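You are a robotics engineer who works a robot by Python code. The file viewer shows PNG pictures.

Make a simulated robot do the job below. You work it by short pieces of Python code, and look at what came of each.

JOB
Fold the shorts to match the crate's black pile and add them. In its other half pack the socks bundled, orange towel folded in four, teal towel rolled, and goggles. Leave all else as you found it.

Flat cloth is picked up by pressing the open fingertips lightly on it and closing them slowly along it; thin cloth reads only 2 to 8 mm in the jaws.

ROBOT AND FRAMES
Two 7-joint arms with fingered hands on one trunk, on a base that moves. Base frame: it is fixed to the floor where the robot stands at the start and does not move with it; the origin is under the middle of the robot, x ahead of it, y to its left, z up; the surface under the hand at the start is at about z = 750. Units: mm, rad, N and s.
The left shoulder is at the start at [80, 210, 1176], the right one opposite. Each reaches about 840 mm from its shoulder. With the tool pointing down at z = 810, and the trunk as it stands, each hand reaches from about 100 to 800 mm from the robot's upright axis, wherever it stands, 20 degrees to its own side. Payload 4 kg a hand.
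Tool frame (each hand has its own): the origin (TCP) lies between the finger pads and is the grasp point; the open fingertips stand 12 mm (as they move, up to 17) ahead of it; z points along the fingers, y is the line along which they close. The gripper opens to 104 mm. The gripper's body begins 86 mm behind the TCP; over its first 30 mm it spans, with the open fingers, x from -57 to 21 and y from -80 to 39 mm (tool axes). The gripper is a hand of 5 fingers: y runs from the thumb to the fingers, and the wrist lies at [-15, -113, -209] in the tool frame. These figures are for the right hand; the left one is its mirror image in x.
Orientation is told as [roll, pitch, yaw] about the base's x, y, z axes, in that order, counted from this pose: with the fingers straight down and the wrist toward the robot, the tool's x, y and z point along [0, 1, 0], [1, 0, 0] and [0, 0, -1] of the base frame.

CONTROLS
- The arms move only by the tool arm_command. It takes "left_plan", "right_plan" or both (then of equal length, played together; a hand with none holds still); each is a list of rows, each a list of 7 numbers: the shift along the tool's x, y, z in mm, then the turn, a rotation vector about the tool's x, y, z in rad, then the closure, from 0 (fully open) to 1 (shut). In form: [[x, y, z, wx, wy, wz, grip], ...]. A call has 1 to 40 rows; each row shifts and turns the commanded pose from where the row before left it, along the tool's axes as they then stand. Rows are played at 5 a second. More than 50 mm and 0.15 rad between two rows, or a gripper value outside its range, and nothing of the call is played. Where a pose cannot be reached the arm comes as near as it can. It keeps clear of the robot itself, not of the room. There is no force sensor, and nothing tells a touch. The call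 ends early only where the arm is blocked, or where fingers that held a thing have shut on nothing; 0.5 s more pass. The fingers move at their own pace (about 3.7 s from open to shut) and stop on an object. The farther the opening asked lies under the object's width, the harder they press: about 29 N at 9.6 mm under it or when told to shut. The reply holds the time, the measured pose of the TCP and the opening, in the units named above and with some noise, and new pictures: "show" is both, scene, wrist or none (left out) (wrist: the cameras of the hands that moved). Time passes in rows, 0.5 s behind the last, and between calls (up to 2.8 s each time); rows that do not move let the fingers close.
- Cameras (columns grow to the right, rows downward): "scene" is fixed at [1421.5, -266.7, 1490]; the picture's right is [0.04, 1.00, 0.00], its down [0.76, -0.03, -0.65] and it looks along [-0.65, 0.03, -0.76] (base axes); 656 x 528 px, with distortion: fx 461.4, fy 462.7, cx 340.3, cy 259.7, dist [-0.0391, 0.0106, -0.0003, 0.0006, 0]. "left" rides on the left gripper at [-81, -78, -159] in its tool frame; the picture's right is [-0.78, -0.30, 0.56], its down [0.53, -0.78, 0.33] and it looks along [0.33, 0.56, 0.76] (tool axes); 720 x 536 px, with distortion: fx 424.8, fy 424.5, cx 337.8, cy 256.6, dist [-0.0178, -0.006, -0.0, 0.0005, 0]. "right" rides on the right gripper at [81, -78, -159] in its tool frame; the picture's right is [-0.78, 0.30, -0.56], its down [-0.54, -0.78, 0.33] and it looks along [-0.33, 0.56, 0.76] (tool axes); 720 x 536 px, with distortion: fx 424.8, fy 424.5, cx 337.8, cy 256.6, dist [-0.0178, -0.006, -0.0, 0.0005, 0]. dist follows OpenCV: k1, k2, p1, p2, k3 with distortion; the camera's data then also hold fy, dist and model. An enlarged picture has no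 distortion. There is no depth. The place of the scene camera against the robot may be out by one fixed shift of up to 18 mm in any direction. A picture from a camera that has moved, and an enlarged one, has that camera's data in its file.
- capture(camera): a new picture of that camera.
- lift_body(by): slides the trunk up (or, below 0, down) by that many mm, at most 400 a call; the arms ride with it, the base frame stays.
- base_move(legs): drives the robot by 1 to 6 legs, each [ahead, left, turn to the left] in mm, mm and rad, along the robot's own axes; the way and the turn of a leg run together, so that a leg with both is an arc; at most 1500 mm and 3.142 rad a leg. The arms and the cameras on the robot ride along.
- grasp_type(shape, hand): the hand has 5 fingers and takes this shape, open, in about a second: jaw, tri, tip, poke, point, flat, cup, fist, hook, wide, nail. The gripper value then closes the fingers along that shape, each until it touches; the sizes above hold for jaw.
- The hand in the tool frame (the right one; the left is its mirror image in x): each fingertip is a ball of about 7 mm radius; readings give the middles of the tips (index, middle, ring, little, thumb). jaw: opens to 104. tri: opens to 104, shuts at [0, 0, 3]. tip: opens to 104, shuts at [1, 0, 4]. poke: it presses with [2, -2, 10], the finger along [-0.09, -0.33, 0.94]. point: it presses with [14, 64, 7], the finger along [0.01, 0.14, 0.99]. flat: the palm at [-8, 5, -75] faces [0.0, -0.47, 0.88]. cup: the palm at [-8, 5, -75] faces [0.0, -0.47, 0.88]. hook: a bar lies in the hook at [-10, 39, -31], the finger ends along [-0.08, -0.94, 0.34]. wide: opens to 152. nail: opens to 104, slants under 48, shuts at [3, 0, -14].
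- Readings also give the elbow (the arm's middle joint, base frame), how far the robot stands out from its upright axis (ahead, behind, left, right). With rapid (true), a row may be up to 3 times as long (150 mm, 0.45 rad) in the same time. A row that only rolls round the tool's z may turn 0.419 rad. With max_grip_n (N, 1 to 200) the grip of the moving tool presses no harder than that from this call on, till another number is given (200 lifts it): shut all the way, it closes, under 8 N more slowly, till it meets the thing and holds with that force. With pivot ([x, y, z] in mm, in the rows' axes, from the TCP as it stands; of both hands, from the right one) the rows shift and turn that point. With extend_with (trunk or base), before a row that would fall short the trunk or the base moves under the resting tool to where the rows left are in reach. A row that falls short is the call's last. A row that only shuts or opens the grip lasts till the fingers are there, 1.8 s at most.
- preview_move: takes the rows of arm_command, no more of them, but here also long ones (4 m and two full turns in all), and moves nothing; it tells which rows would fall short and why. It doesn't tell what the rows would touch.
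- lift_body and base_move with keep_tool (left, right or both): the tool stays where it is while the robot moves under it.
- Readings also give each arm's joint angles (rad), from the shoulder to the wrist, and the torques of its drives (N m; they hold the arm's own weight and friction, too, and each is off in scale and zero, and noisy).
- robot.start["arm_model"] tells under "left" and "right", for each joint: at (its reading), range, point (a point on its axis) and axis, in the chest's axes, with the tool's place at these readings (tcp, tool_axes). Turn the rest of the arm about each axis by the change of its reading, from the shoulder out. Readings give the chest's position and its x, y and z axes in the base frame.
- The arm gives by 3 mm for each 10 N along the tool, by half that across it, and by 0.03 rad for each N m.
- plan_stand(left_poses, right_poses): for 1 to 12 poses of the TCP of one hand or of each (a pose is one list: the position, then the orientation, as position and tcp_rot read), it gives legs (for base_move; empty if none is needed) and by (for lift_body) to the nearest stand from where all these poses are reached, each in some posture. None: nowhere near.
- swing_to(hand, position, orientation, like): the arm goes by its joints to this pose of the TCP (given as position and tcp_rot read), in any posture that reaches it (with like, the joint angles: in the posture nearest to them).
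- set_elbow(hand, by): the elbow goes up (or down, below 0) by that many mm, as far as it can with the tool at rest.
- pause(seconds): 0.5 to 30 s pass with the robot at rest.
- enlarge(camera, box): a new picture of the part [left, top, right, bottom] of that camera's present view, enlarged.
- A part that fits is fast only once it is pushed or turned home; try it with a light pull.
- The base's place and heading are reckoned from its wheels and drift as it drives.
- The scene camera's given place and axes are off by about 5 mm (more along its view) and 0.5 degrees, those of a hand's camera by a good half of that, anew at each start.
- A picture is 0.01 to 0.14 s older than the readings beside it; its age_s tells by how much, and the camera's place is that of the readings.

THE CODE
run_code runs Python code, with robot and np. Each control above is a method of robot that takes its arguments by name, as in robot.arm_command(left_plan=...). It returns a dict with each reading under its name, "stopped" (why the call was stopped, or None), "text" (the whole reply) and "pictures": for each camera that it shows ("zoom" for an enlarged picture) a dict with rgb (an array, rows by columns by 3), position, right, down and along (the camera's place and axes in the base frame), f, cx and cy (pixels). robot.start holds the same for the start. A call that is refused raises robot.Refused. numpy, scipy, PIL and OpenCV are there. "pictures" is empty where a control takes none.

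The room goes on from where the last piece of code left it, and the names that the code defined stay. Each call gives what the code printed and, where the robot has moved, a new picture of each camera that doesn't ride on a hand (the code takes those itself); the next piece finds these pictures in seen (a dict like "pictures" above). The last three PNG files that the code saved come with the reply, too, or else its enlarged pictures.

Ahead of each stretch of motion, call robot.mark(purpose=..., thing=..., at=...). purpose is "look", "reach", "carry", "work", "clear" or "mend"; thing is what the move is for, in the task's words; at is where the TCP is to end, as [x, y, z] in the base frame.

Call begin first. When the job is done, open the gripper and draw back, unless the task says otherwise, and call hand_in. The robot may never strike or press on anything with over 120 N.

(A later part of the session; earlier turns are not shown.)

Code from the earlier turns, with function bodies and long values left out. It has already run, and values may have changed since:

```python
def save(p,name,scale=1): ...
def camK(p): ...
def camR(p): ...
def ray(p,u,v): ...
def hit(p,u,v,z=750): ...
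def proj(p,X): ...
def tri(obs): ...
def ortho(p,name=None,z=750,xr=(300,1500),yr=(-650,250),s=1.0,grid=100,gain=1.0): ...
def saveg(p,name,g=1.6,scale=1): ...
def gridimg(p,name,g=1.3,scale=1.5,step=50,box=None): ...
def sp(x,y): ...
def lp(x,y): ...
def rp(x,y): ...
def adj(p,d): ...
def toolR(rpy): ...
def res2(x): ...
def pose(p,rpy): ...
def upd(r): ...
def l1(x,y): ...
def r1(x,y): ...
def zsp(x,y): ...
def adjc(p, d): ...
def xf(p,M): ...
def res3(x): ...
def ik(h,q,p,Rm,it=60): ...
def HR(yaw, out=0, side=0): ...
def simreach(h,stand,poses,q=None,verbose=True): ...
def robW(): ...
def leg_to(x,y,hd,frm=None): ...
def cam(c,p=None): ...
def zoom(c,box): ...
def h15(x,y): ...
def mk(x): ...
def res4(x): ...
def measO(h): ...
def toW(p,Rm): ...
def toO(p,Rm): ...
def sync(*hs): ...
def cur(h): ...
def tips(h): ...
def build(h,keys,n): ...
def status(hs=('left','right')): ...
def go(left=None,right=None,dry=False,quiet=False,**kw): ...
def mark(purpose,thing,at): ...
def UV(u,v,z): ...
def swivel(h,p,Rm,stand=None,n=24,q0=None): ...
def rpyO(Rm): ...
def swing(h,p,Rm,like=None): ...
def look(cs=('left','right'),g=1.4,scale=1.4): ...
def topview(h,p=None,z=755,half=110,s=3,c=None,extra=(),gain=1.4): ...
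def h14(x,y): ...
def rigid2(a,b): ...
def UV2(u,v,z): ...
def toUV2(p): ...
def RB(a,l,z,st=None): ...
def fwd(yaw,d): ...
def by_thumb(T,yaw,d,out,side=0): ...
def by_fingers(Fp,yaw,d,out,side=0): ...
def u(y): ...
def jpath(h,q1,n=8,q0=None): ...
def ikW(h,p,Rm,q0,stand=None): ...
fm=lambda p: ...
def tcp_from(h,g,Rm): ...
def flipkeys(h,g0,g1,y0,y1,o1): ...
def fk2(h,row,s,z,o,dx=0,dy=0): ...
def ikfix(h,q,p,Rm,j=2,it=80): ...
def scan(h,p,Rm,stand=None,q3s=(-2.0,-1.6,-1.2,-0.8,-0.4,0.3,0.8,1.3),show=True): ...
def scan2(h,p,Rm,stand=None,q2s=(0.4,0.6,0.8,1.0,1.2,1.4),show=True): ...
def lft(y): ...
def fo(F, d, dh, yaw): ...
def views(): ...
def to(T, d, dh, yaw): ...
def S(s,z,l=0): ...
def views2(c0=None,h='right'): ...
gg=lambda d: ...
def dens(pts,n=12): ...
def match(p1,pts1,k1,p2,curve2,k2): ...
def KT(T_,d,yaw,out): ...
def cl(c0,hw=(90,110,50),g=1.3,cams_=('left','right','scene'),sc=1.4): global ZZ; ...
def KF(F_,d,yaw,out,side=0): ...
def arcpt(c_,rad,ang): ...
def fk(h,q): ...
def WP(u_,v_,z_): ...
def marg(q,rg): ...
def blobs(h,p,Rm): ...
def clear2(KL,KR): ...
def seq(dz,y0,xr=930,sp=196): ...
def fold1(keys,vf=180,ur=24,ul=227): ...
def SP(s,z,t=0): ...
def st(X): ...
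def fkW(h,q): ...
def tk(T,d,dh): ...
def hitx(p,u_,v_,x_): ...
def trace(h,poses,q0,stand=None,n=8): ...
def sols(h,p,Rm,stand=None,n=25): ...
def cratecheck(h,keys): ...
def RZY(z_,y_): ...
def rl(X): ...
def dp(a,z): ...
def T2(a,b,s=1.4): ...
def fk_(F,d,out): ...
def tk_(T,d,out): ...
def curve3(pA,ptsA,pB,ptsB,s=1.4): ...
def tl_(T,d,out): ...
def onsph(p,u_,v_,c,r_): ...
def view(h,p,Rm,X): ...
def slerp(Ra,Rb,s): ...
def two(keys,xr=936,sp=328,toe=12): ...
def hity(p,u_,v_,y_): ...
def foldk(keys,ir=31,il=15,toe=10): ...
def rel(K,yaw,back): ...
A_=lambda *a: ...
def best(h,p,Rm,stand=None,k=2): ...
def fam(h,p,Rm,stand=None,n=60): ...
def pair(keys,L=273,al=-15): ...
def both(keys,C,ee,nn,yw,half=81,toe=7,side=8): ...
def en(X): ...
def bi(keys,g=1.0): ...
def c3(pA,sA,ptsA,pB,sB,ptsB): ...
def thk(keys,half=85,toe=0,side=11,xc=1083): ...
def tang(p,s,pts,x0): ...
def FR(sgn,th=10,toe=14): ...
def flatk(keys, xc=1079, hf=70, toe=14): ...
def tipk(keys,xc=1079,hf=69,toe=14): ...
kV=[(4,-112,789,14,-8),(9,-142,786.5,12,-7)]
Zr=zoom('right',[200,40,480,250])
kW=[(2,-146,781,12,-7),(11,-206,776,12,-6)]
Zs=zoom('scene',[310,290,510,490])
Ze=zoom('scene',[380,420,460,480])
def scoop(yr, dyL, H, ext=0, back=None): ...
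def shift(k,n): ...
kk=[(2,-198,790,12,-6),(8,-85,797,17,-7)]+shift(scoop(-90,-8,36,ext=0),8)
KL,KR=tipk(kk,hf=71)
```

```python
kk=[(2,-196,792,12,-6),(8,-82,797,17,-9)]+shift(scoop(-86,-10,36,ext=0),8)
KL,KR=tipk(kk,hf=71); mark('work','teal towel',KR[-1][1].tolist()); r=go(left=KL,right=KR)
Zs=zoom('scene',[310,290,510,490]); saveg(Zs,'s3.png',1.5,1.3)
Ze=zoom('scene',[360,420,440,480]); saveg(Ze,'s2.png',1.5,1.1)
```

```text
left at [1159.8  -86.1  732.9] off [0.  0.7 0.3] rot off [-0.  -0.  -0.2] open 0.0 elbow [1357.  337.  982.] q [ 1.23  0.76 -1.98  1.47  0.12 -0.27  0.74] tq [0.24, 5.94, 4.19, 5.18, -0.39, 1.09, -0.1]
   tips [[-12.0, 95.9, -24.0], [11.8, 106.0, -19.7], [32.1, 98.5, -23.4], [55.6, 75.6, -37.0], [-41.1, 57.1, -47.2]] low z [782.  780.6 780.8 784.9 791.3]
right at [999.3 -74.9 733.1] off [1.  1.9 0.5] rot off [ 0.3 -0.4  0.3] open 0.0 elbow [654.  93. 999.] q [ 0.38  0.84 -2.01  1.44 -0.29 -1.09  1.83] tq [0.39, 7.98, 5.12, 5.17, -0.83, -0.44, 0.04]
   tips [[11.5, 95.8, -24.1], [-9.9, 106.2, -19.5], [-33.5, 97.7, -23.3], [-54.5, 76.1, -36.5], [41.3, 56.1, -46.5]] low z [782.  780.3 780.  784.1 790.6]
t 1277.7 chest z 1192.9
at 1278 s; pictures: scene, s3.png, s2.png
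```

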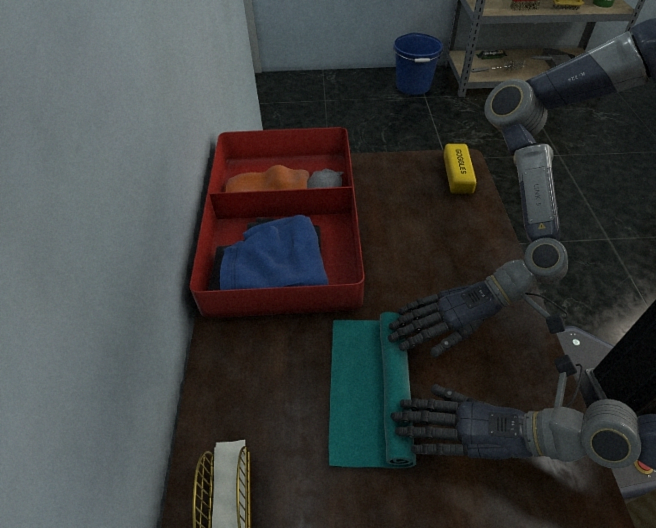

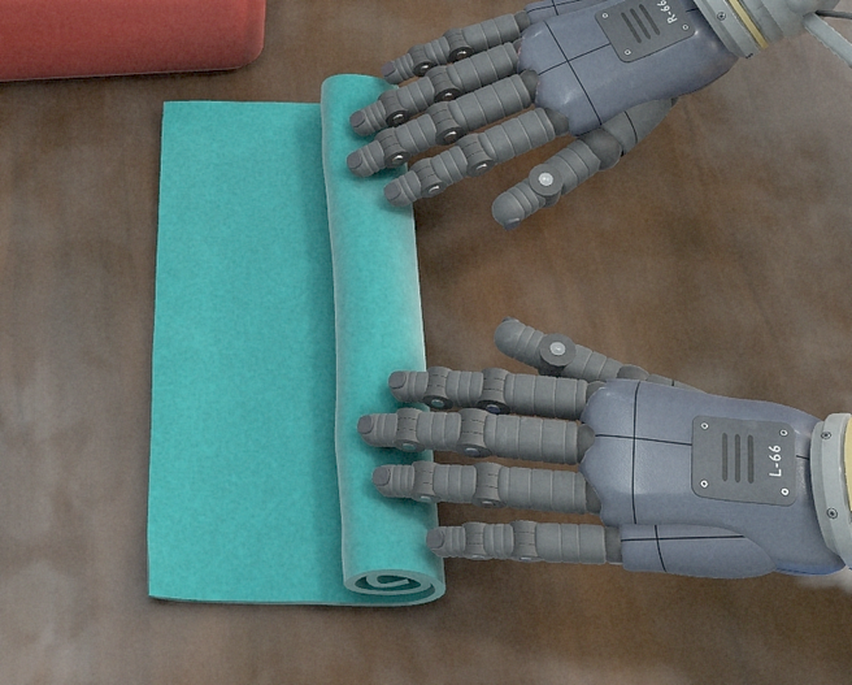

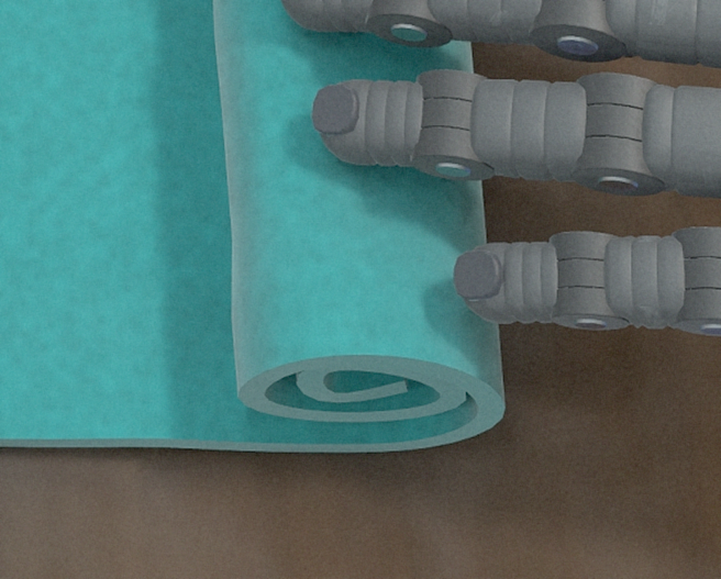

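```python
rear=[hit(Zs,a/1.3,b/1.3,766) for a,b in [(413,215),(420,290),(425,360),(434,510),(445,590)]]; print('rear',[a.round() for a in rear])
print('front',[hit(Zs,a/1.3,b/1.3,769).round() for a,b in [(321,90),(327,190),(335,330),(338,450),(344,580)]])
print('far',hit(Zs,164/1.3,102/1.3,754).round(),hit(Zs,149/1.3,597/1.3,754).round())
R_=np.array(rear); cf=np.polyfit(R_[:,0],R_[:,1],1); yR,yL=np.polyval(cf,[1005,1155]); print(yR,yL)
kk=[(2,-168,797,10,-9),(5,yR+5,799,17,yL-yR)]+shift(scoop(yR,yL-yR,41),5)
KL,KR=tipk(kk,hf=71); go(left=KL,right=KR,dry=True)
```

```text
rear [array([1030., -142.,  766.]), array([1072., -145.,  766.]), array([1108., -147.,  766.]), array([1178., -153.,  766.]), array([1212., -154.,  766.])]
front [array([ 954., -182.,  769.]), array([1016., -185.,  769.]), array([1092., -189.,  769.]), array([1150., -194.,  769.]), array([1207., -197.,  769.])]
far [ 949. -267.  754.] [1206. -282.  754.]
-140.59898909638622 -150.59583590514814
left max step 16.8 rot 0.041
right max step 17.4 rot 0.041
every row is in reach
left fingertips at the last pose, as now bent (base frame): [[1162.0, -216.0, 793.0], [1182.0, -232.0, 792.0], [1205.0, -227.0, 792.0], [1233.0, -208.0, 796.0], [1143.0, -167.0, 802.0]]
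right fingertips at the last pose, as now bent (base frame): [[1060.0, -208.0, 794.0], [1041.0, -225.0, 792.0], [1017.0, -222.0, 793.0], [989.0, -205.0, 796.0], [1075.0, -157.0, 803.0]]
left model: max err 0.3 lowest elbow [1365.  330.  989.] last elbow [1354.  265.  998.] q [ 0.92  0.85 -1.82  1.24  0.25 -0.23  0.78]
right model: max err 0.2 lowest elbow [ 648.   96. 1001.] last elbow [ 666.   78. 1015.] q [ 0.32  0.91 -1.91  1.26 -0.19 -0.91  1.77]
at 1278 s; pictures: scene
```

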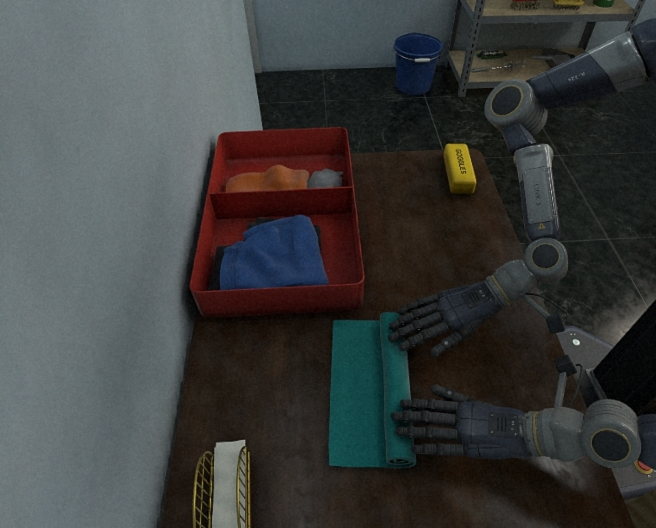

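```python
mark('work','teal towel',KR[-1][1].tolist()); r=go(left=KL,right=KR)
Zs=zoom('scene',[280,280,480,490]); saveg(Zs,'s3.png',1.5,1.3)
Ze=zoom('scene',[315,420,395,480]); saveg(Ze,'s2.png',1.5,1.1)
```

```text
left at [1159.7 -152.5  737.1] off [-0.1  0.6 -0.5] rot off [-0.  -0.  -0.2] open 0.0 elbow [1353.  268.  998.] q [ 0.93  0.85 -1.82  1.25  0.25 -0.23  0.77] tq [0.37, 8.32, 4.62, 4.71, -0.33, 0.88, -0.06]
   tips [[-12.0, 95.9, -24.0], [11.8, 106.0, -19.7], [32.1, 98.5, -23.4], [55.6, 75.6, -37.0], [-41.1, 57.1, -47.2]] low z [786.2 784.8 785.  789.1 795.5]
right at [ 998.9 -141.   737.1] off [ 0.7  2.1 -0.5] rot off [ 0.2 -0.1  0.2] open 0.0 elbow [ 663.   79. 1014.] q [ 0.32  0.91 -1.91  1.27 -0.2  -0.92  1.77] tq [0.53, 9.84, 5.51, 4.57, -0.72, -0.38, 0.06]
   tips [[11.5, 95.8, -24.1], [-9.9, 106.2, -19.5], [-33.5, 97.7, -23.3], [-54.5, 76.1, -36.5], [41.3, 56.1, -46.5]] low z [785.9 784.4 784.2 788.5 794.4]
t 1284.2 chest z 1193.1
at 1284 s; pictures: scene, s3.png, s2.png
```

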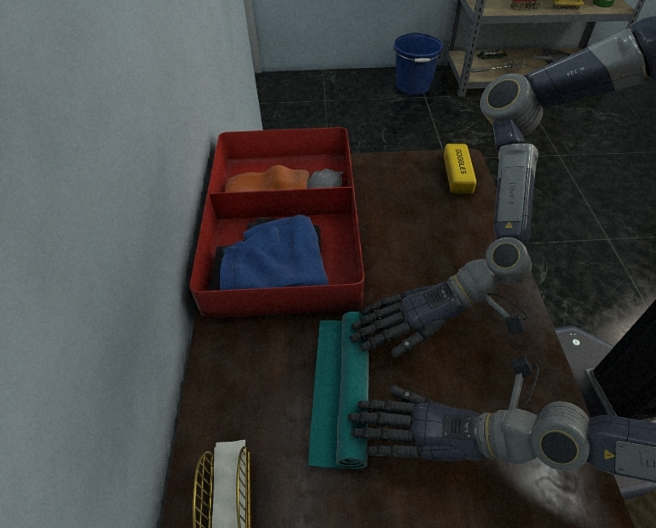

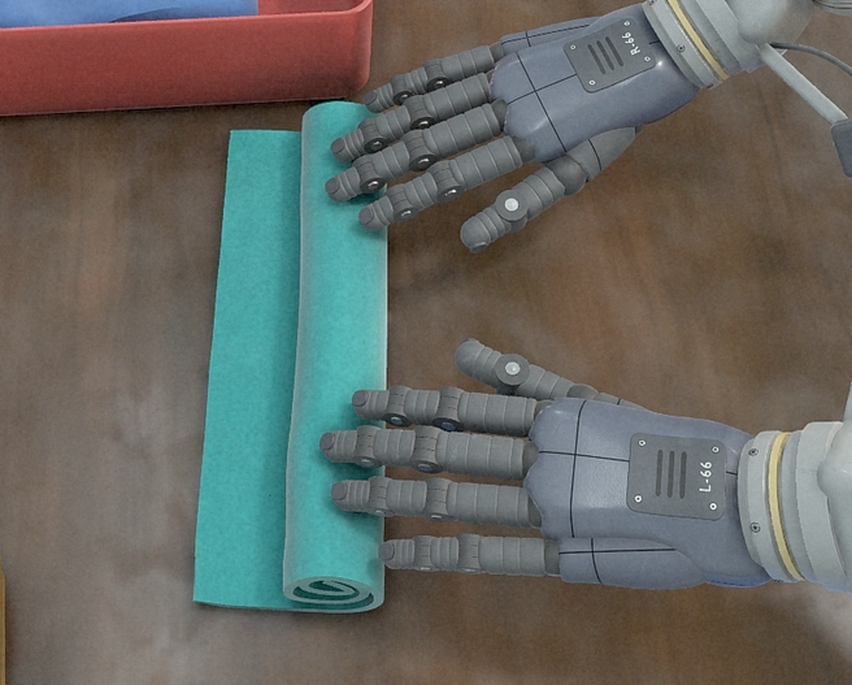

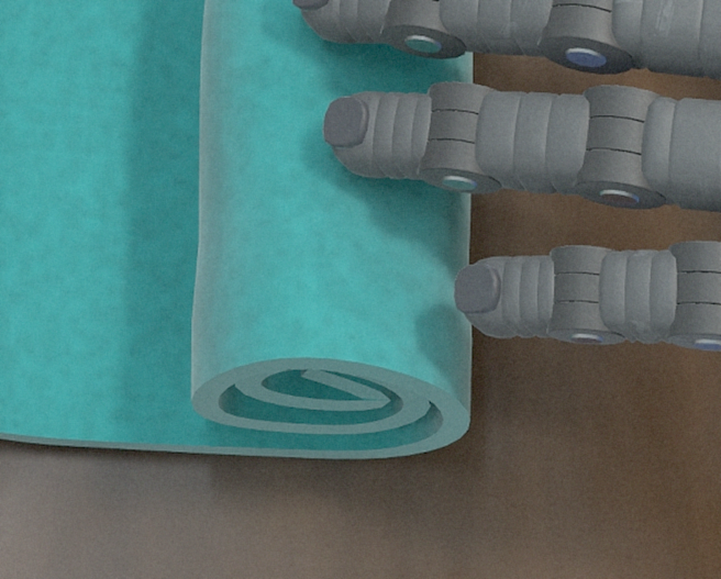

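```python
rear=[hit(Zs,a/1.3,b/1.3,768) for a,b in [(386,240),(387,310),(386,380),(384,520),(383,590)]]; print('rear',[a.round() for a in rear])
print('front',[hit(Zs,a/1.3,b/1.3,771).round() for a,b in [(302,125),(300,220),(296,340),(288,450),(284,590)]])
print('far',hit(Zs,231/1.3,130/1.3,754).round(),hit(Zs,194/1.3,601/1.3,754).round())
R_=np.array(rear); cf=np.polyfit(R_[:,0],R_[:,1],1); yR,yL=np.polyval(cf,[1018,1166]); print(yR,yL)
sc=scoop(yR,yL-yR,45)
sc=[(a[0],a[1],a[2],a[3],a[4]*(1-0.5*max(0,a[0]-8)/17)) for a in sc]
kk=[(2,-230,801,10,-10),(5,yR+5,803,17,yL-yR)]+shift(sc,5)
KL,KR=tipk(kk,xc=1093,hf=71); go(left=KL,right=KR,dry=True)
p_,R_e=KR[-1][1:3]
print([(p_+R_e@A_(*t_)).round() for t_ in [(-62,76,-37),(-60,30,-62),(-58,0,-80),(-52,-45,-105)]])
```

```text
rear [array([1030., -210.,  768.]), array([1070., -213.,  768.]), array([1108., -216.,  768.]), array([1176., -223.,  768.]), array([1207., -226.,  768.])]
front [array([ 957., -251.,  771.]), array([1017., -255.,  771.]), array([1086., -260.,  771.]), array([1142., -267.,  771.]), array([1206., -271.,  771.])]
far [ 948. -292.  754.] [1204. -313.  754.]
-208.4862311383639 -222.12395993367298
left max step 13.3 rot 0.041
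right max step 14.2 rot 0.041
every row is in reach
left fingertips at the last pose, as now bent (base frame): [[1178.0, -290.0, 797.0], [1199.0, -305.0, 796.0], [1221.0, -301.0, 796.0], [1249.0, -281.0, 800.0], [1159.0, -241.0, 806.0]]
right fingertips at the last pose, as now bent (base frame): [[1077.0, -285.0, 798.0], [1058.0, -302.0, 795.0], [1034.0, -299.0, 797.0], [1006.0, -281.0, 799.0], [1092.0, -234.0, 807.0]]
left model: max err 0.3 lowest elbow [1365.  263. 1012.] last elbow [1337.  186. 1042.] q [ 0.62  1.02 -1.84  0.9   0.51 -0.07  0.81]
right model: max err 0.2 lowest elbow [ 671.   76. 1017.] last elbow [ 704.   59. 1031.] q [ 0.15  0.98 -1.78  0.94 -0.07 -0.7   1.71]
[array([ 964., -292.,  801.]), array([ 953., -242.,  808.]), array([ 947., -208.,  815.]), array([ 940., -157.,  823.])]
at 1284 s; pictures: scene
```

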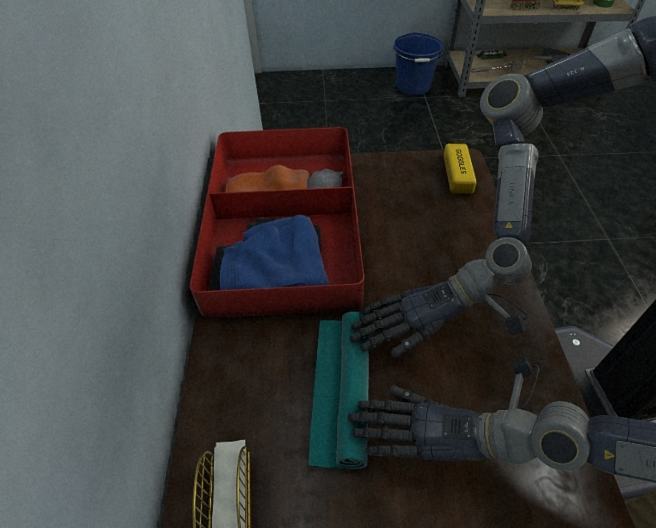

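```python
mark('work','teal towel',KR[-1][1].tolist()); r=go(left=KL,right=KR)
Zs=zoom('scene',[220,280,420,490]); saveg(Zs,'s3.png',1.5,1.3)
Ze=zoom('scene',[255,420,335,480]); saveg(Ze,'s2.png',1.5,1.1)
```

```text
left at [1174.5 -227.2  741.3] off [ 0.7 -0.1 -0.3] rot off [-0.  -0.  -0.2] open 0.0 elbow [1339.  188. 1043.] q [ 0.63  1.03 -1.84  0.92  0.51 -0.07  0.81] tq [0.77, 11.43, 4.54, 2.82, -0.24, 0.81, -0.03]
   tips [[-12.0, 95.9, -24.0], [11.8, 106.0, -19.7], [33.9, 97.9, -23.7], [55.6, 75.6, -37.0], [-41.1, 57.1, -47.2]] low z [790.4 789.  789.3 793.3 799.7]
right at [1013.9 -218.8  741. ] off [ 1.6  1.5 -0.6] rot off [ 0.1 -0.1  0.3] open 0.0 elbow [ 701.   60. 1030.] q [ 0.16  0.98 -1.78  0.96 -0.07 -0.71  1.7 ] tq [0.5, 11.95, 5.4, 3.54, -0.59, -0.22, 0.0]
   tips [[11.5, 95.8, -24.1], [-9.9, 106.2, -19.5], [-33.5, 97.7, -23.3], [-54.5, 76.1, -36.5], [41.3, 56.1, -46.5]] low z [790.  788.5 788.3 792.5 798.4]
t 1290.6 chest z 1192.8
at 1291 s; pictures: scene, s3.png, s2.png
```

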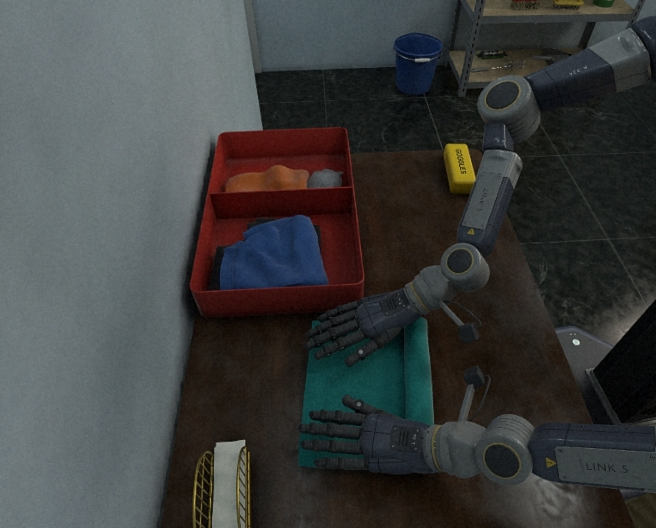

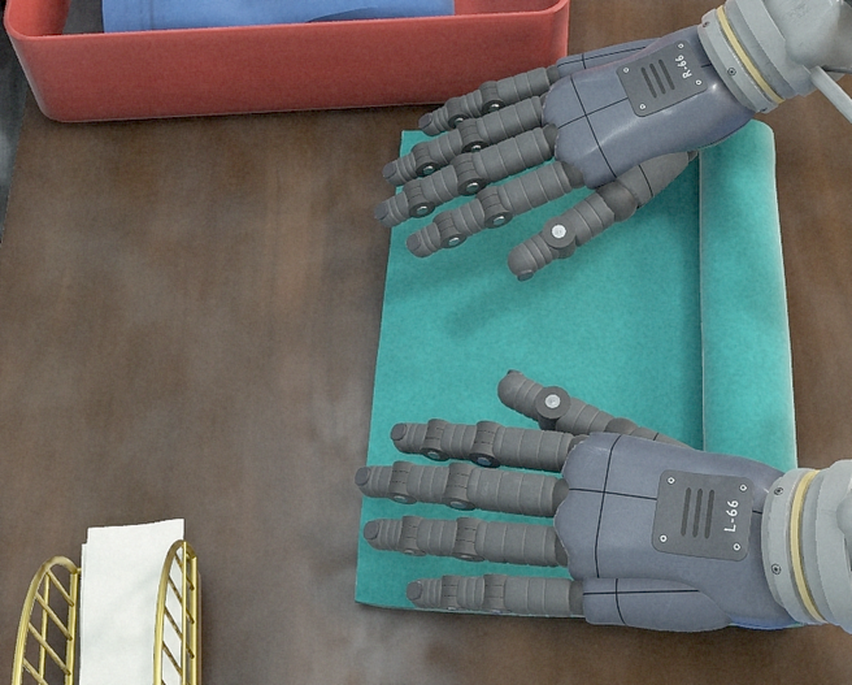

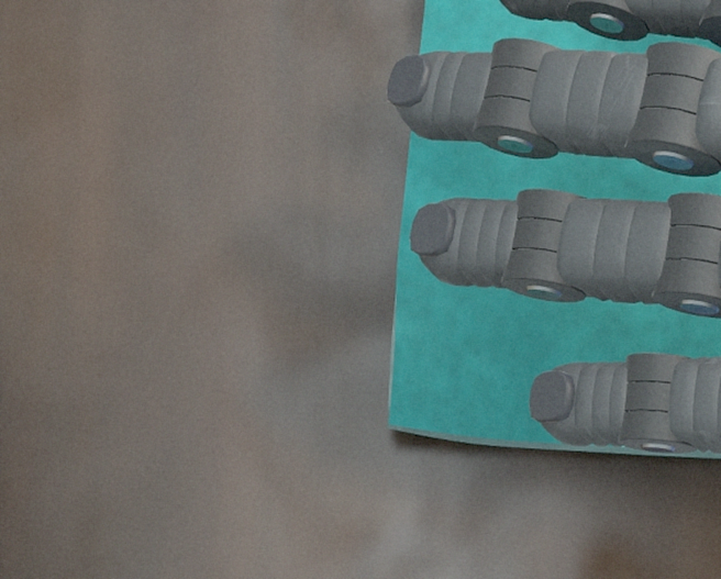

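```python
Zs=zoom('scene',[370,290,490,490]); saveg(Zs,'s3.png',1.5,1.3)
pl=cam('left'); pr=cam('right'); saveg(pl,'s1.png',1.3,1.2); saveg(pr,'s2.png',1.3,1.2)
```

```text
at 1291 s; pictures: s3.png, s1.png, s2.png
```

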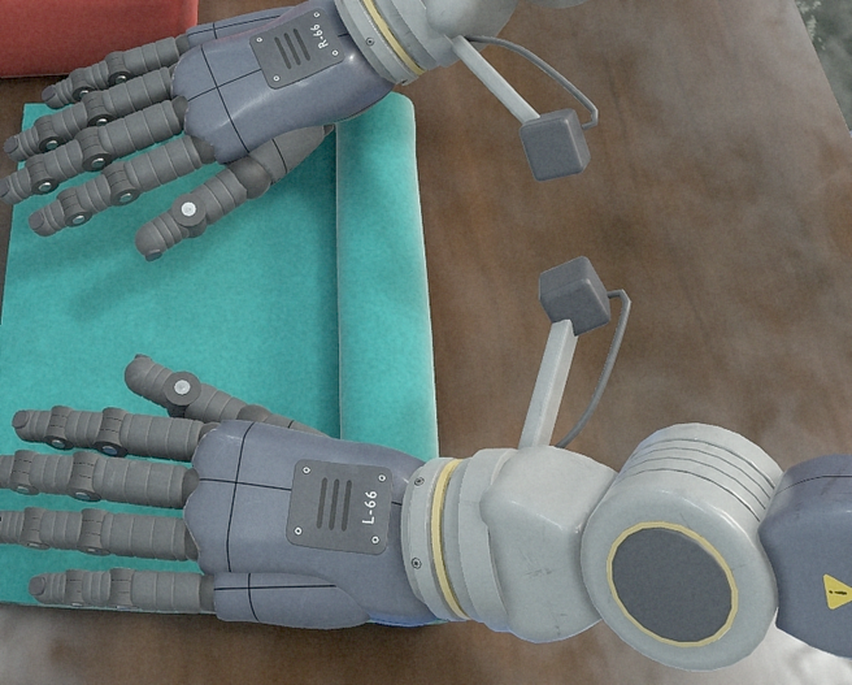

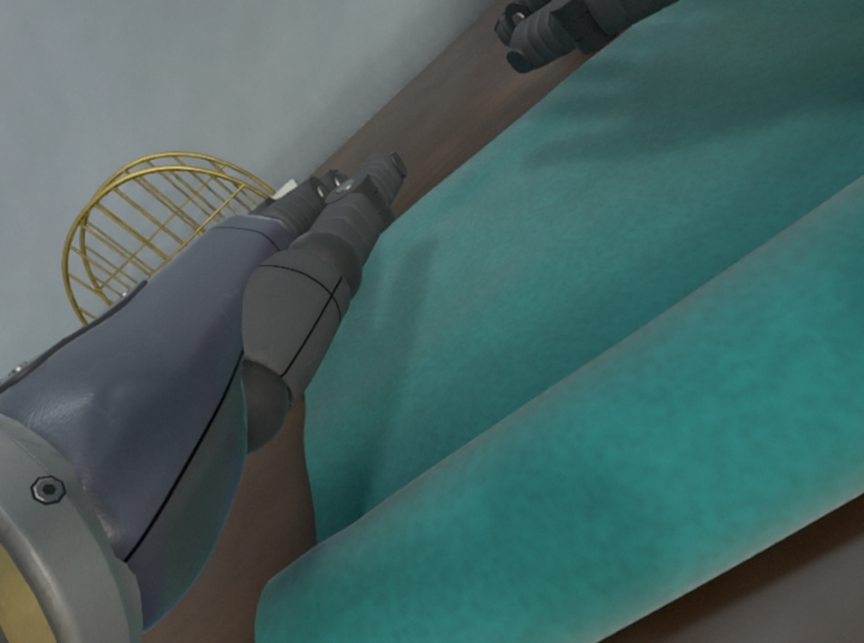

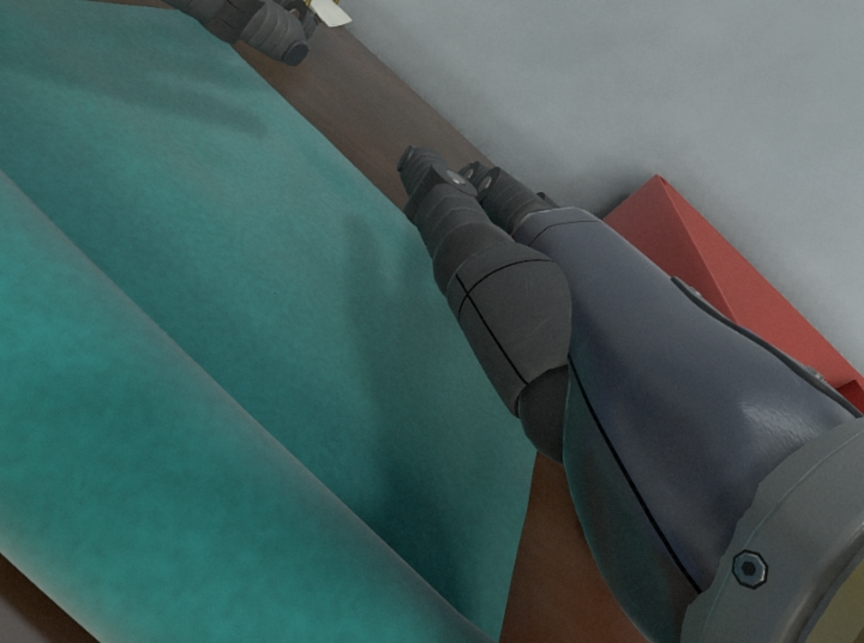

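```python
print('rear',[hit(Zs,a/1.3,b/1.3,763).round() for a,b in [(414,115),(420,200),(430,300),(437,430)]])
print('front',[hit(Zs,a/1.3,b/1.3,766).round() for a,b in [(336,140),(337,230),(339,330),(341,425)]])
ps=cam('scene'); print('far',hit(ps,312,320,754).round(),hit(ps,299,465,754).round())
# tangent rays seen by the hand cameras (in the y-z plane)
for nm,p_,pts in [('L top',pl,[(500,425),(700,288)]),('L rear',pl,[(700,585),(800,528)]),('R top',pr,[(100,280),(300,475)]),('R rear',pr,[(50,600)])]:
    o=np.array(p_['position'],float)
    for a,b in pts:
        d_=ray(p_,a/1.2,b/1.2); print(nm,'cam',o.round(),'slope',round(np.degrees(np.arctan2(-d_[2],-d_[1])),1),[ (o+d_*(yy-o[1])/d_[1]).round().tolist() for yy in (-112,-135)])
```

```text
rear [array([970., -97., 763.]), array([1022., -102.,  763.]), array([1077., -107.,  763.]), array([1142., -115.,  763.])]
front [array([ 986., -141.,  766.]), array([1038., -148.,  766.]), array([1092., -154.,  766.]), array([1139., -159.,  766.])]
far [ 946. -307.  754.] [1203. -328.  754.]
L top cam [1131.  -80.  868.] slope 49.1 [[1137.0, -112.0, 831.0], [1141.0, -135.0, 804.0]]
L top cam [1131.  -80.  868.] slope 51.1 [[1114.0, -112.0, 828.0], [1103.0, -135.0, 799.0]]
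L rear cam [1131.  -80.  868.] slope 71.1 [[1133.0, -112.0, 773.0], [1135.0, -135.0, 706.0]]
L rear cam [1131.  -80.  868.] slope 72.1 [[1116.0, -112.0, 768.0], [1105.0, -135.0, 697.0]]
R top cam [1056.  -77.  867.] slope 51.5 [[1075.0, -112.0, 823.0], [1088.0, -135.0, 794.0]]
R top cam [1056.  -77.  867.] slope 54.1 [[1046.0, -112.0, 818.0], [1040.0, -135.0, 786.0]]
R rear cam [1056.  -77.  867.] slope 74.8 [[1060.0, -112.0, 737.0], [1062.0, -135.0, 653.0]]
at 1291 s; pictures: none, as the robot has not moved
```

```python
kk=[(4,-292,780,19,-11),(7,-288,758.5,22,-12)]
KL,KR=tipk(kk,xc=1086,hf=71)
a_,b_=tipk([(8,-288,758.5,22,-12),(16,-236,758.5,22,0),(17,-236,758.5,22,0),(21,-228,812,16,0)],xc=1086,hf=71)
for K,src in ((KL,a_),(KR,b_)):
    for i,k in enumerate(src): K.append((k[0],k[1]+A_(0 if i==0 else 10,0,0),k[2],k[3]))
go(left=KL,right=KR,dry=True)
mark('mend','teal towel',KR[-1][1].tolist()); r=go(left=KL,right=KR)
Zs=zoom('scene',[320,280,540,490]); saveg(Zs,'s3.png',1.5,1.3)
pl=cam('left'); pr=cam('right'); saveg(pl,'s1.png',1.3,1.0); saveg(pr,'s2.png',1.3,1.0)
```

```text
left max step 17.6 rot 0.048
right max step 17.6 rot 0.048
every row is in reach
left fingertips at the last pose, as now bent (base frame): [[1178.0, -198.0, 815.0], [1199.0, -213.0, 812.0], [1222.0, -209.0, 813.0], [1249.0, -190.0, 820.0], [1160.0, -150.0, 831.0]]
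right fingertips at the last pose, as now bent (base frame): [[1077.0, -200.0, 816.0], [1058.0, -216.0, 812.0], [1034.0, -214.0, 814.0], [1006.0, -197.0, 819.0], [1092.0, -150.0, 832.0]]
left model: max err 0.2 lowest elbow [1343.  179. 1058.] last elbow [1396.  238. 1079.] q [ 0.92  1.15 -2.02  1.4   0.51 -0.32  0.9 ]
right model: max err 0.3 lowest elbow [ 680.   62. 1031.] last elbow [ 669.   60. 1039.] q [ 0.29  1.01 -1.84  1.36  0.11 -0.98  1.61]
left at [1176.9 -127.7  770.7] off [ 0.1  0.5 -0.4] rot off [-0.1 -0.2 -0.1] open 0.0 elbow [1396.  240. 1081.] q [ 0.92  1.16 -2.02  1.41  0.49 -0.32  0.93] tq [0.37, 9.65, 5.25, 2.84, -0.43, 0.85, -0.07]
   tips [[-12.0, 95.9, -24.0], [11.8, 106.0, -19.7], [33.9, 97.9, -23.7], [55.6, 75.6, -37.0], [-41.1, 57.1, -47.2]] low z [808.6 805.1 805.8 812.6 824.6]
right at [1016.5 -126.3  771.4] off [1.3 1.9 0.3] rot off [ 0.2 -0.3  0.1] open 0.0 elbow [ 667.   60. 1040.] q [ 0.29  1.02 -1.84  1.37  0.11 -0.98  1.62] tq [0.17, 10.61, 6.1, 3.64, -0.66, 0.16, 0.02]
   tips [[11.5, 95.8, -24.1], [-9.9, 106.2, -19.5], [-33.5, 97.7, -23.3], [-54.5, 76.1, -36.5], [41.3, 56.1, -46.5]] low z [809.2 805.3 805.5 812.2 824.7]
t 1295.8 chest z 1192.8
at 1296 s; pictures: scene, s3.png, s1.png, s2.png
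```

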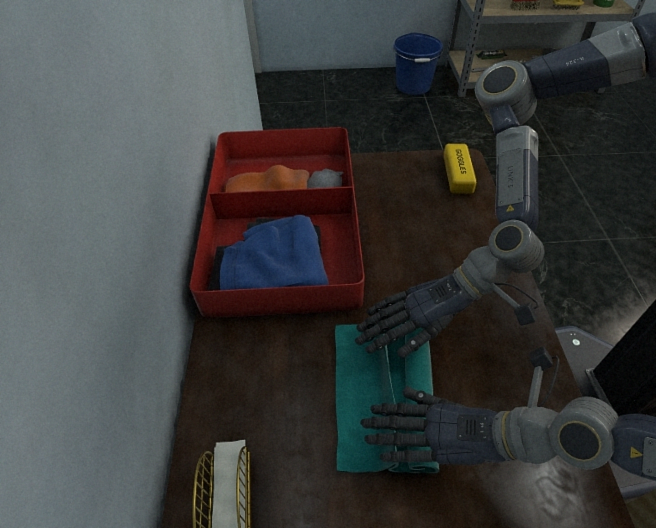

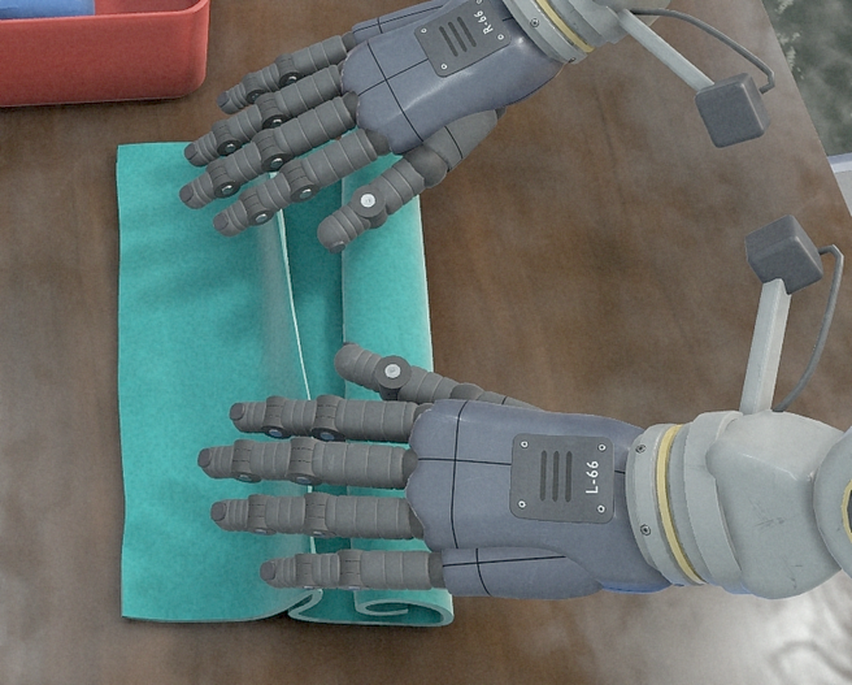

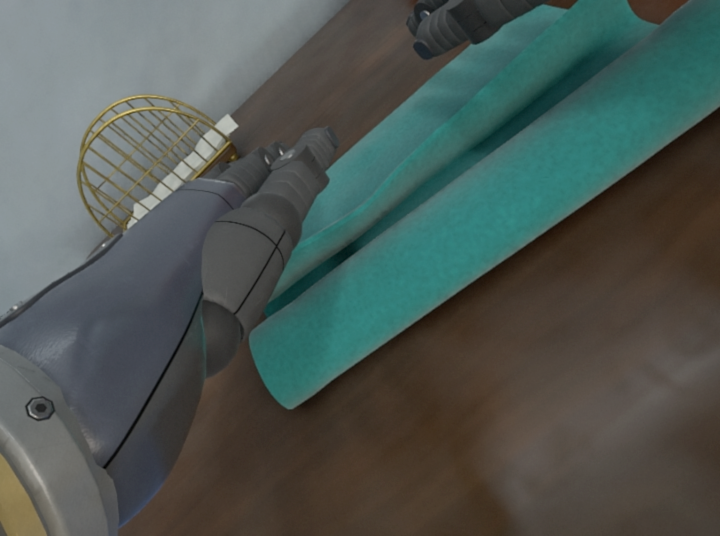

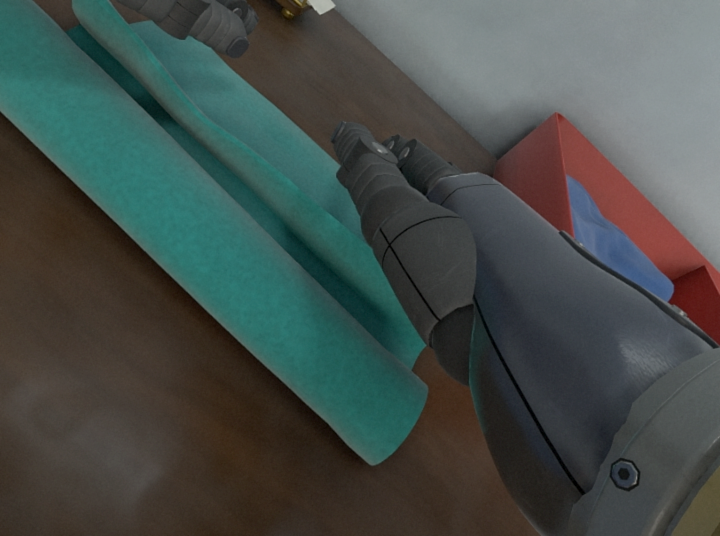

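```python
print('rear',[hit(Zs,a/1.3,b/1.3,763).round() for a,b in [(420,205),(427,290),(433,360),(452,605)]])
print('front',[hit(Zs,a/1.3,b/1.3,766).round() for a,b in [(343,180),(343,280),(343,335),(356,604)]])
print('far',hit(Zs,118/1.3,146/1.3,754).round(),hit(Zs,122/1.3,617/1.3,754).round())
c3(Zs,1.3,[(283,230),(293,300),(305,380)],pr,1.0,[(75,10),(130,70),(200,130),(270,185),(350,245)])
Ze=zoom('scene',[370,430,450,490]); saveg(Ze,'s2.png',1.5,1.1)
```

```text
rear [array([1011., -100.,  763.]), array([1062., -105.,  763.]), array([1100., -108.,  763.]), array([1218., -120.,  763.])]
front [array([ 995., -140.,  766.]), array([1055., -149.,  766.]), array([1086., -153.,  766.]), array([1216., -164.,  766.])]
far [ 960. -263.  754.] [1214. -271.  754.]
(283, 230) [1031.3 -178.2  777. ] 0.52
(293, 300) [1069.5 -177.1  774. ] 0.01
(305, 380) [1111.8 -175.8  772.1] 0.03
at 1296 s; pictures: s2.png
```

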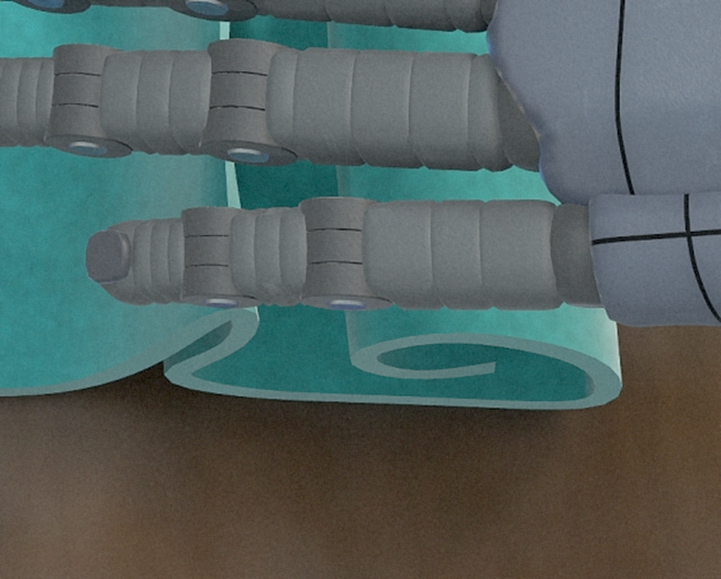

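```python
kk=[(5,-142,806,20,-13),(10,-132,767,22,-13),(11,-132,766,22,-13),(20,-80,766,22,-1),(21,-80,766,22,-1),(25,-76,800,20,-1)]
KL,KR=tipk(kk,xc=1090,hf=71); go(left=KL,right=KR,dry=True)
mark('mend','teal towel',KR[-1][1].tolist()); r=go(left=KL,right=KR)
Zs=zoom('scene',[320,280,540,490]); saveg(Zs,'s3.png',1.5,1.3)
Ze=zoom('scene',[400,425,490,492]); saveg(Ze,'s2.png',1.5,1.1)
```

```text
left max step 21.1 rot 0.014
right max step 25.0 rot 0.014
every row is in reach
left fingertips at the last pose, as now bent (base frame): [[1167.0, -48.0, 805.0], [1188.0, -63.0, 800.0], [1211.0, -59.0, 801.0], [1238.0, -40.0, 809.0], [1149.0, -1.0, 824.0]]
right fingertips at the last pose, as now bent (base frame): [[1065.0, -49.0, 806.0], [1046.0, -65.0, 801.0], [1023.0, -62.0, 802.0], [995.0, -45.0, 809.0], [1081.0, 0.0, 825.0]]
left model: max err 0.2 lowest elbow [1412.  360. 1050.] last elbow [1418.  369. 1062.] q [ 1.41  1.08 -2.26  1.86  0.24 -0.46  0.91]
right model: max err 0.2 lowest elbow [659.  96. 996.] last elbow [ 658.   91. 1002.] q [ 0.37  0.85 -2.01  1.74 -0.05 -1.34  1.75]
left at [1170.4   26.3  765.8] off [-0.4  0.9 -0.4] rot off [ 0.  -0.2  0.1] open 0.0 elbow [1417.  372. 1062.] q [ 1.42  1.08 -2.26  1.87  0.24 -0.47  0.9 ] tq [0.01, 6.53, 4.09, 4.39, -0.42, 0.87, -0.02]
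   tips [[-12.0, 95.9, -24.0], [10.8, 103.1, -16.1], [33.0, 97.1, -24.1], [55.6, 75.6, -37.0], [-41.1, 57.1, -47.2]] low z [797.5 788.9 794.2 802.  817. ]
right at [1009.2   28.3  766.8] off [-0.   1.9  0.6] rot off [0.1 0.  0.1] open 0.0 elbow [ 657.   91. 1000.] q [ 0.36  0.85 -2.01  1.75 -0.05 -1.35  1.74] tq [0.24, 6.96, 4.99, 5.34, -0.73, 0.05, 0.01]
   tips [[11.5, 95.8, -24.1], [-9.9, 106.2, -19.5], [-33.0, 97.2, -23.2], [-54.5, 76.1, -36.5], [41.3, 56.1, -46.5]] low z [798.5 793.8 794.2 802.4 817.3]
t 1301.4 chest z 1192.4
at 1301 s; pictures: scene, s3.png, s2.png
```

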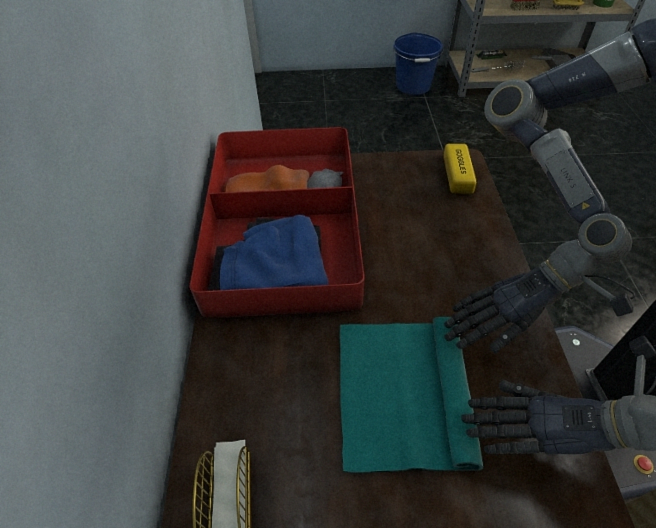

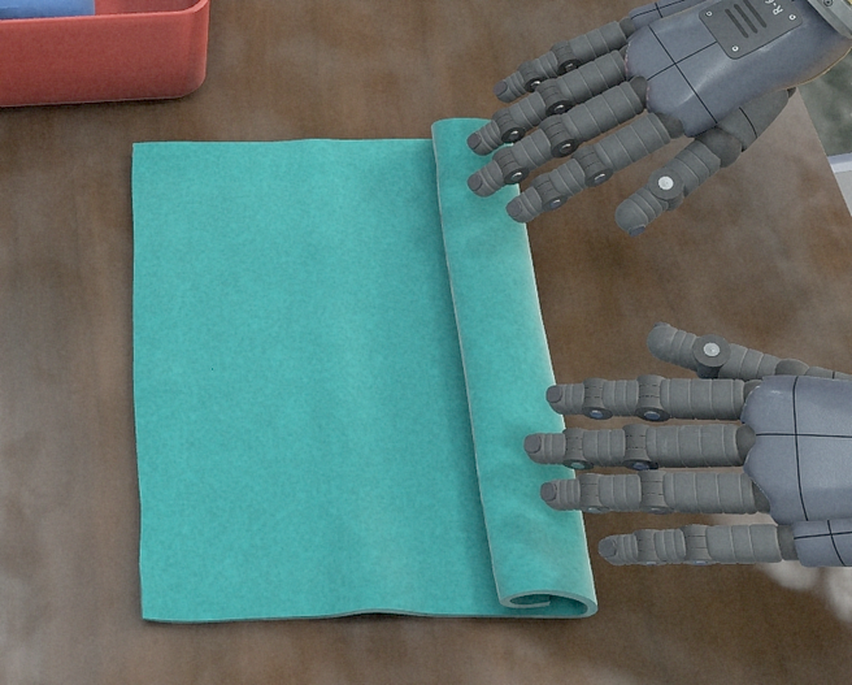

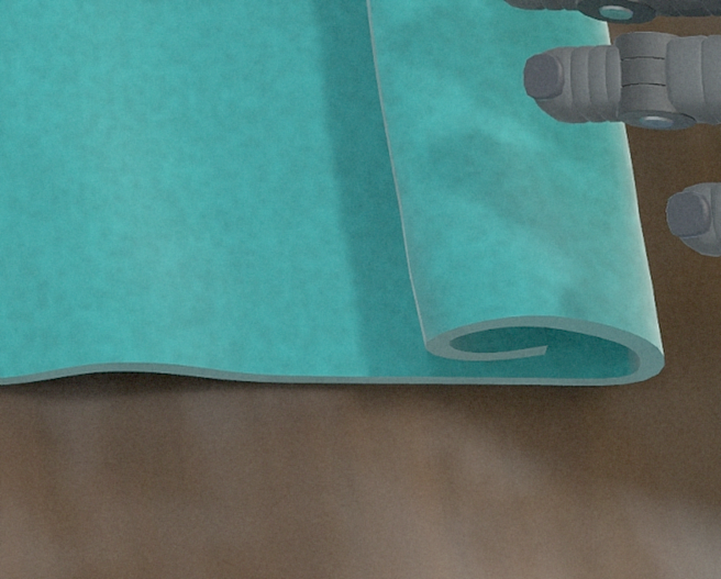

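```python
rear=[hit(Zs,a/1.3,b/1.3,762) for a,b in [(526,230),(538,300),(549,360),(586,535),(596,600)]]; print('rear',[a.round() for a in rear])
print('front',[hit(Zs,a/1.3,b/1.3,766).round() for a,b in [(433,130),(445,250),(465,380),(480,490),(501,600)]])
R_=np.array(rear); cf=np.polyfit(R_[:,0],R_[:,1],1); yR,yL=np.polyval(cf,[1015,1162]); print(yR,yL)
sc=scoop(yR,yL-yR,37); sc=[a+((2 if a[2]<760 else 0),) for a in sc]
kk=[(3,yR+8,794,20,yL-yR)]+shift(sc,3)
KL,KR=tipk(kk,xc=1090,hf=72); go(left=KL,right=KR,dry=True)
```

```text
rear [array([1028.,  -45.,  762.]), array([1069.,  -48.,  762.]), array([1103.,  -49.,  762.]), array([1189.,  -51.,  762.]), array([1218.,  -54.,  762.])]
front [array([965., -85., 766.]), array([1041.,  -92.,  766.]), array([1113.,  -95.,  766.]), array([1168.,  -98.,  766.]), array([1218.,  -98.,  766.])]
-45.02688869080687 -51.166779054381216
left max step 15.5 rot 0.017
right max step 18.0 rot 0.017
every row is in reach
left fingertips at the last pose, as now bent (base frame): [[1171.0, -107.0, 789.0], [1191.0, -121.0, 784.0], [1215.0, -118.0, 788.0], [1241.0, -98.0, 793.0], [1152.0, -58.0, 798.0]]
right fingertips at the last pose, as now bent (base frame): [[1066.0, -103.0, 791.0], [1047.0, -120.0, 789.0], [1023.0, -116.0, 788.0], [995.0, -99.0, 792.0], [1081.0, -51.0, 800.0]]
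left model: max err 0.2 lowest elbow [1370.  373.  991.] last elbow [1370.  373.  991.] q [ 1.41  0.8  -2.14  1.57  0.   -0.25  0.84]
right model: max err 0.2 lowest elbow [667. 109. 981.] last elbow [ 669.   90. 1000.] q [ 0.32  0.84 -2.07  1.49 -0.29 -1.21  1.89]
at 1301 s; pictures: scene
```

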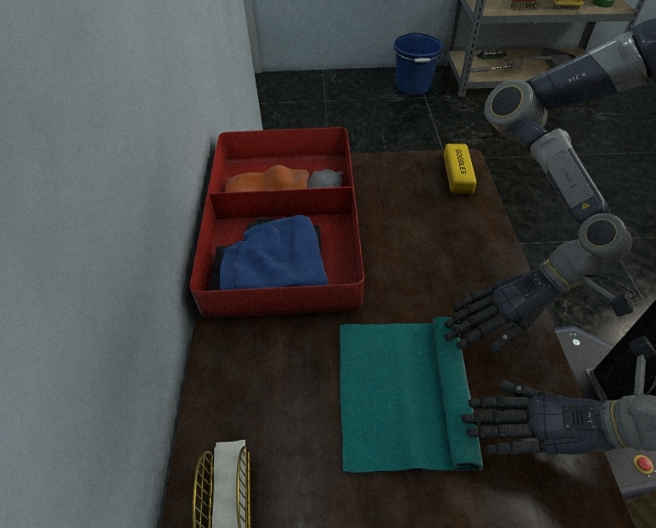

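```python
kk=[(3,yR+8,794,20,yL-yR)]+shift(sc,3); kk[-1]=(kk[-1][0]+1,kk[-1][1]-2,784,8,kk[-1][4],0)
KL,KR=tipk(kk,xc=1090,hf=72); mark('work','teal towel',KR[-1][1].tolist()); r=go(left=KL,right=KR)
Zs=zoom('scene',[310,280,530,490]); saveg(Zs,'s3.png',1.5,1.3)
Ze=zoom('scene',[385,425,475,492]); saveg(Ze,'s2.png',1.5,1.1)
```

```text
left at [1171.5  -45.5  728.5] off [-0.3  0.9 -1.1] rot off [ 0.4  0.  -0. ] open 0.0 elbow [1367.  373.  990.] q [ 1.41  0.79 -2.14  1.56  0.02 -0.24  0.82] tq [0.97, 4.97, 3.65, 5.25, -0.42, 1.0, -0.08]
   tips [[-12.0, 95.9, -24.0], [10.4, 102.7, -15.4], [33.0, 97.1, -24.1], [55.6, 75.6, -37.0], [-41.1, 57.1, -47.2]] low z [777.1 770.5 776.  780.  786.7]
right at [1008.7  -38.   730.1] off [0.5 2.2 0.5] rot off [ 0.3 -0.2  0.2] open 0.0 elbow [667.  91. 998.] q [ 0.32  0.83 -2.07  1.49 -0.3  -1.21  1.9 ] tq [0.62, 8.36, 4.66, 4.56, -0.82, -0.34, 0.07]
   tips [[11.5, 95.8, -24.1], [-9.9, 106.2, -19.5], [-32.8, 97.1, -23.9], [-54.5, 76.1, -36.5], [41.3, 56.1, -46.5]] low z [778.9 777.4 777.5 781.3 787.5]
t 1307.7 chest z 1193.1
at 1308 s; pictures: scene, s3.png, s2.png
```

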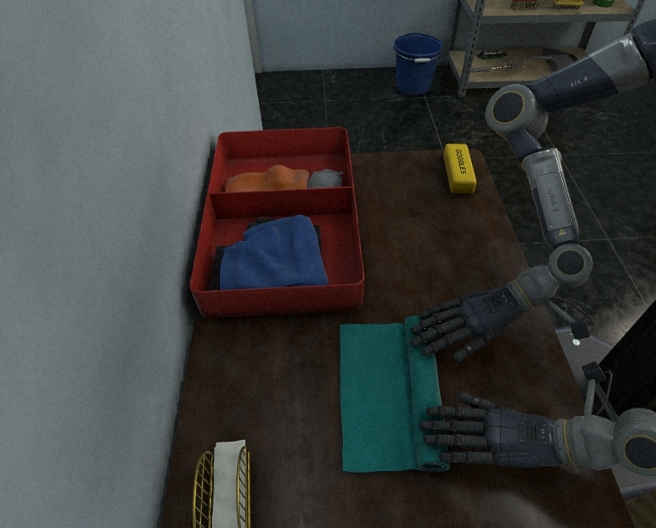

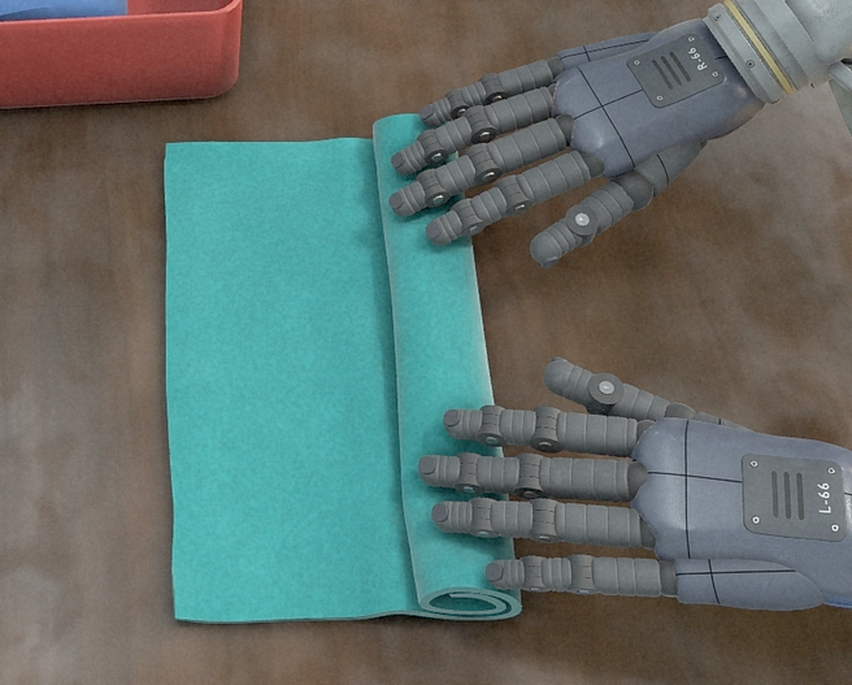

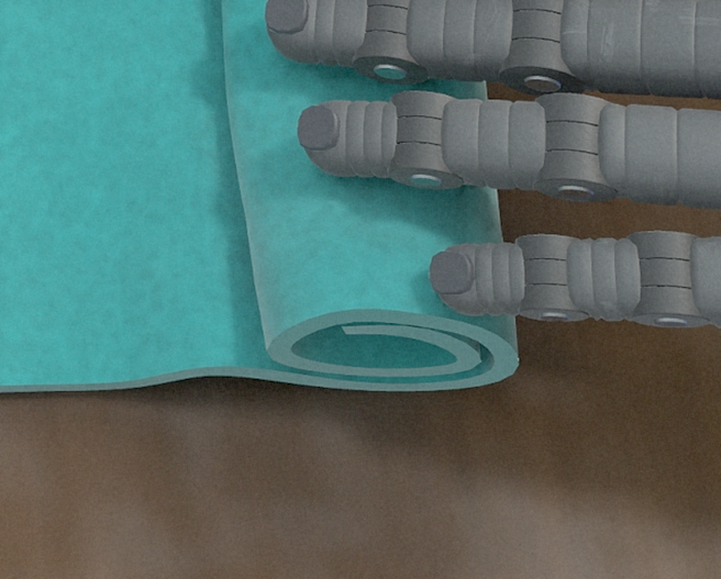

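```python
kk=[(3,-134,812,12,-6),(6,-88,812,19,-6)]
KL,KR=tipk(kk,xc=1090,hf=72); r=go(left=KL,right=KR,quiet=True)
Zs=zoom('scene',[310,280,530,490]); saveg(Zs,'s3.png',1.5,1.3)
Ze=zoom('scene',[385,425,475,492]); saveg(Ze,'s2.png',1.5,1.1)
```

```text
at 1310 s; pictures: scene, s3.png, s2.png
```

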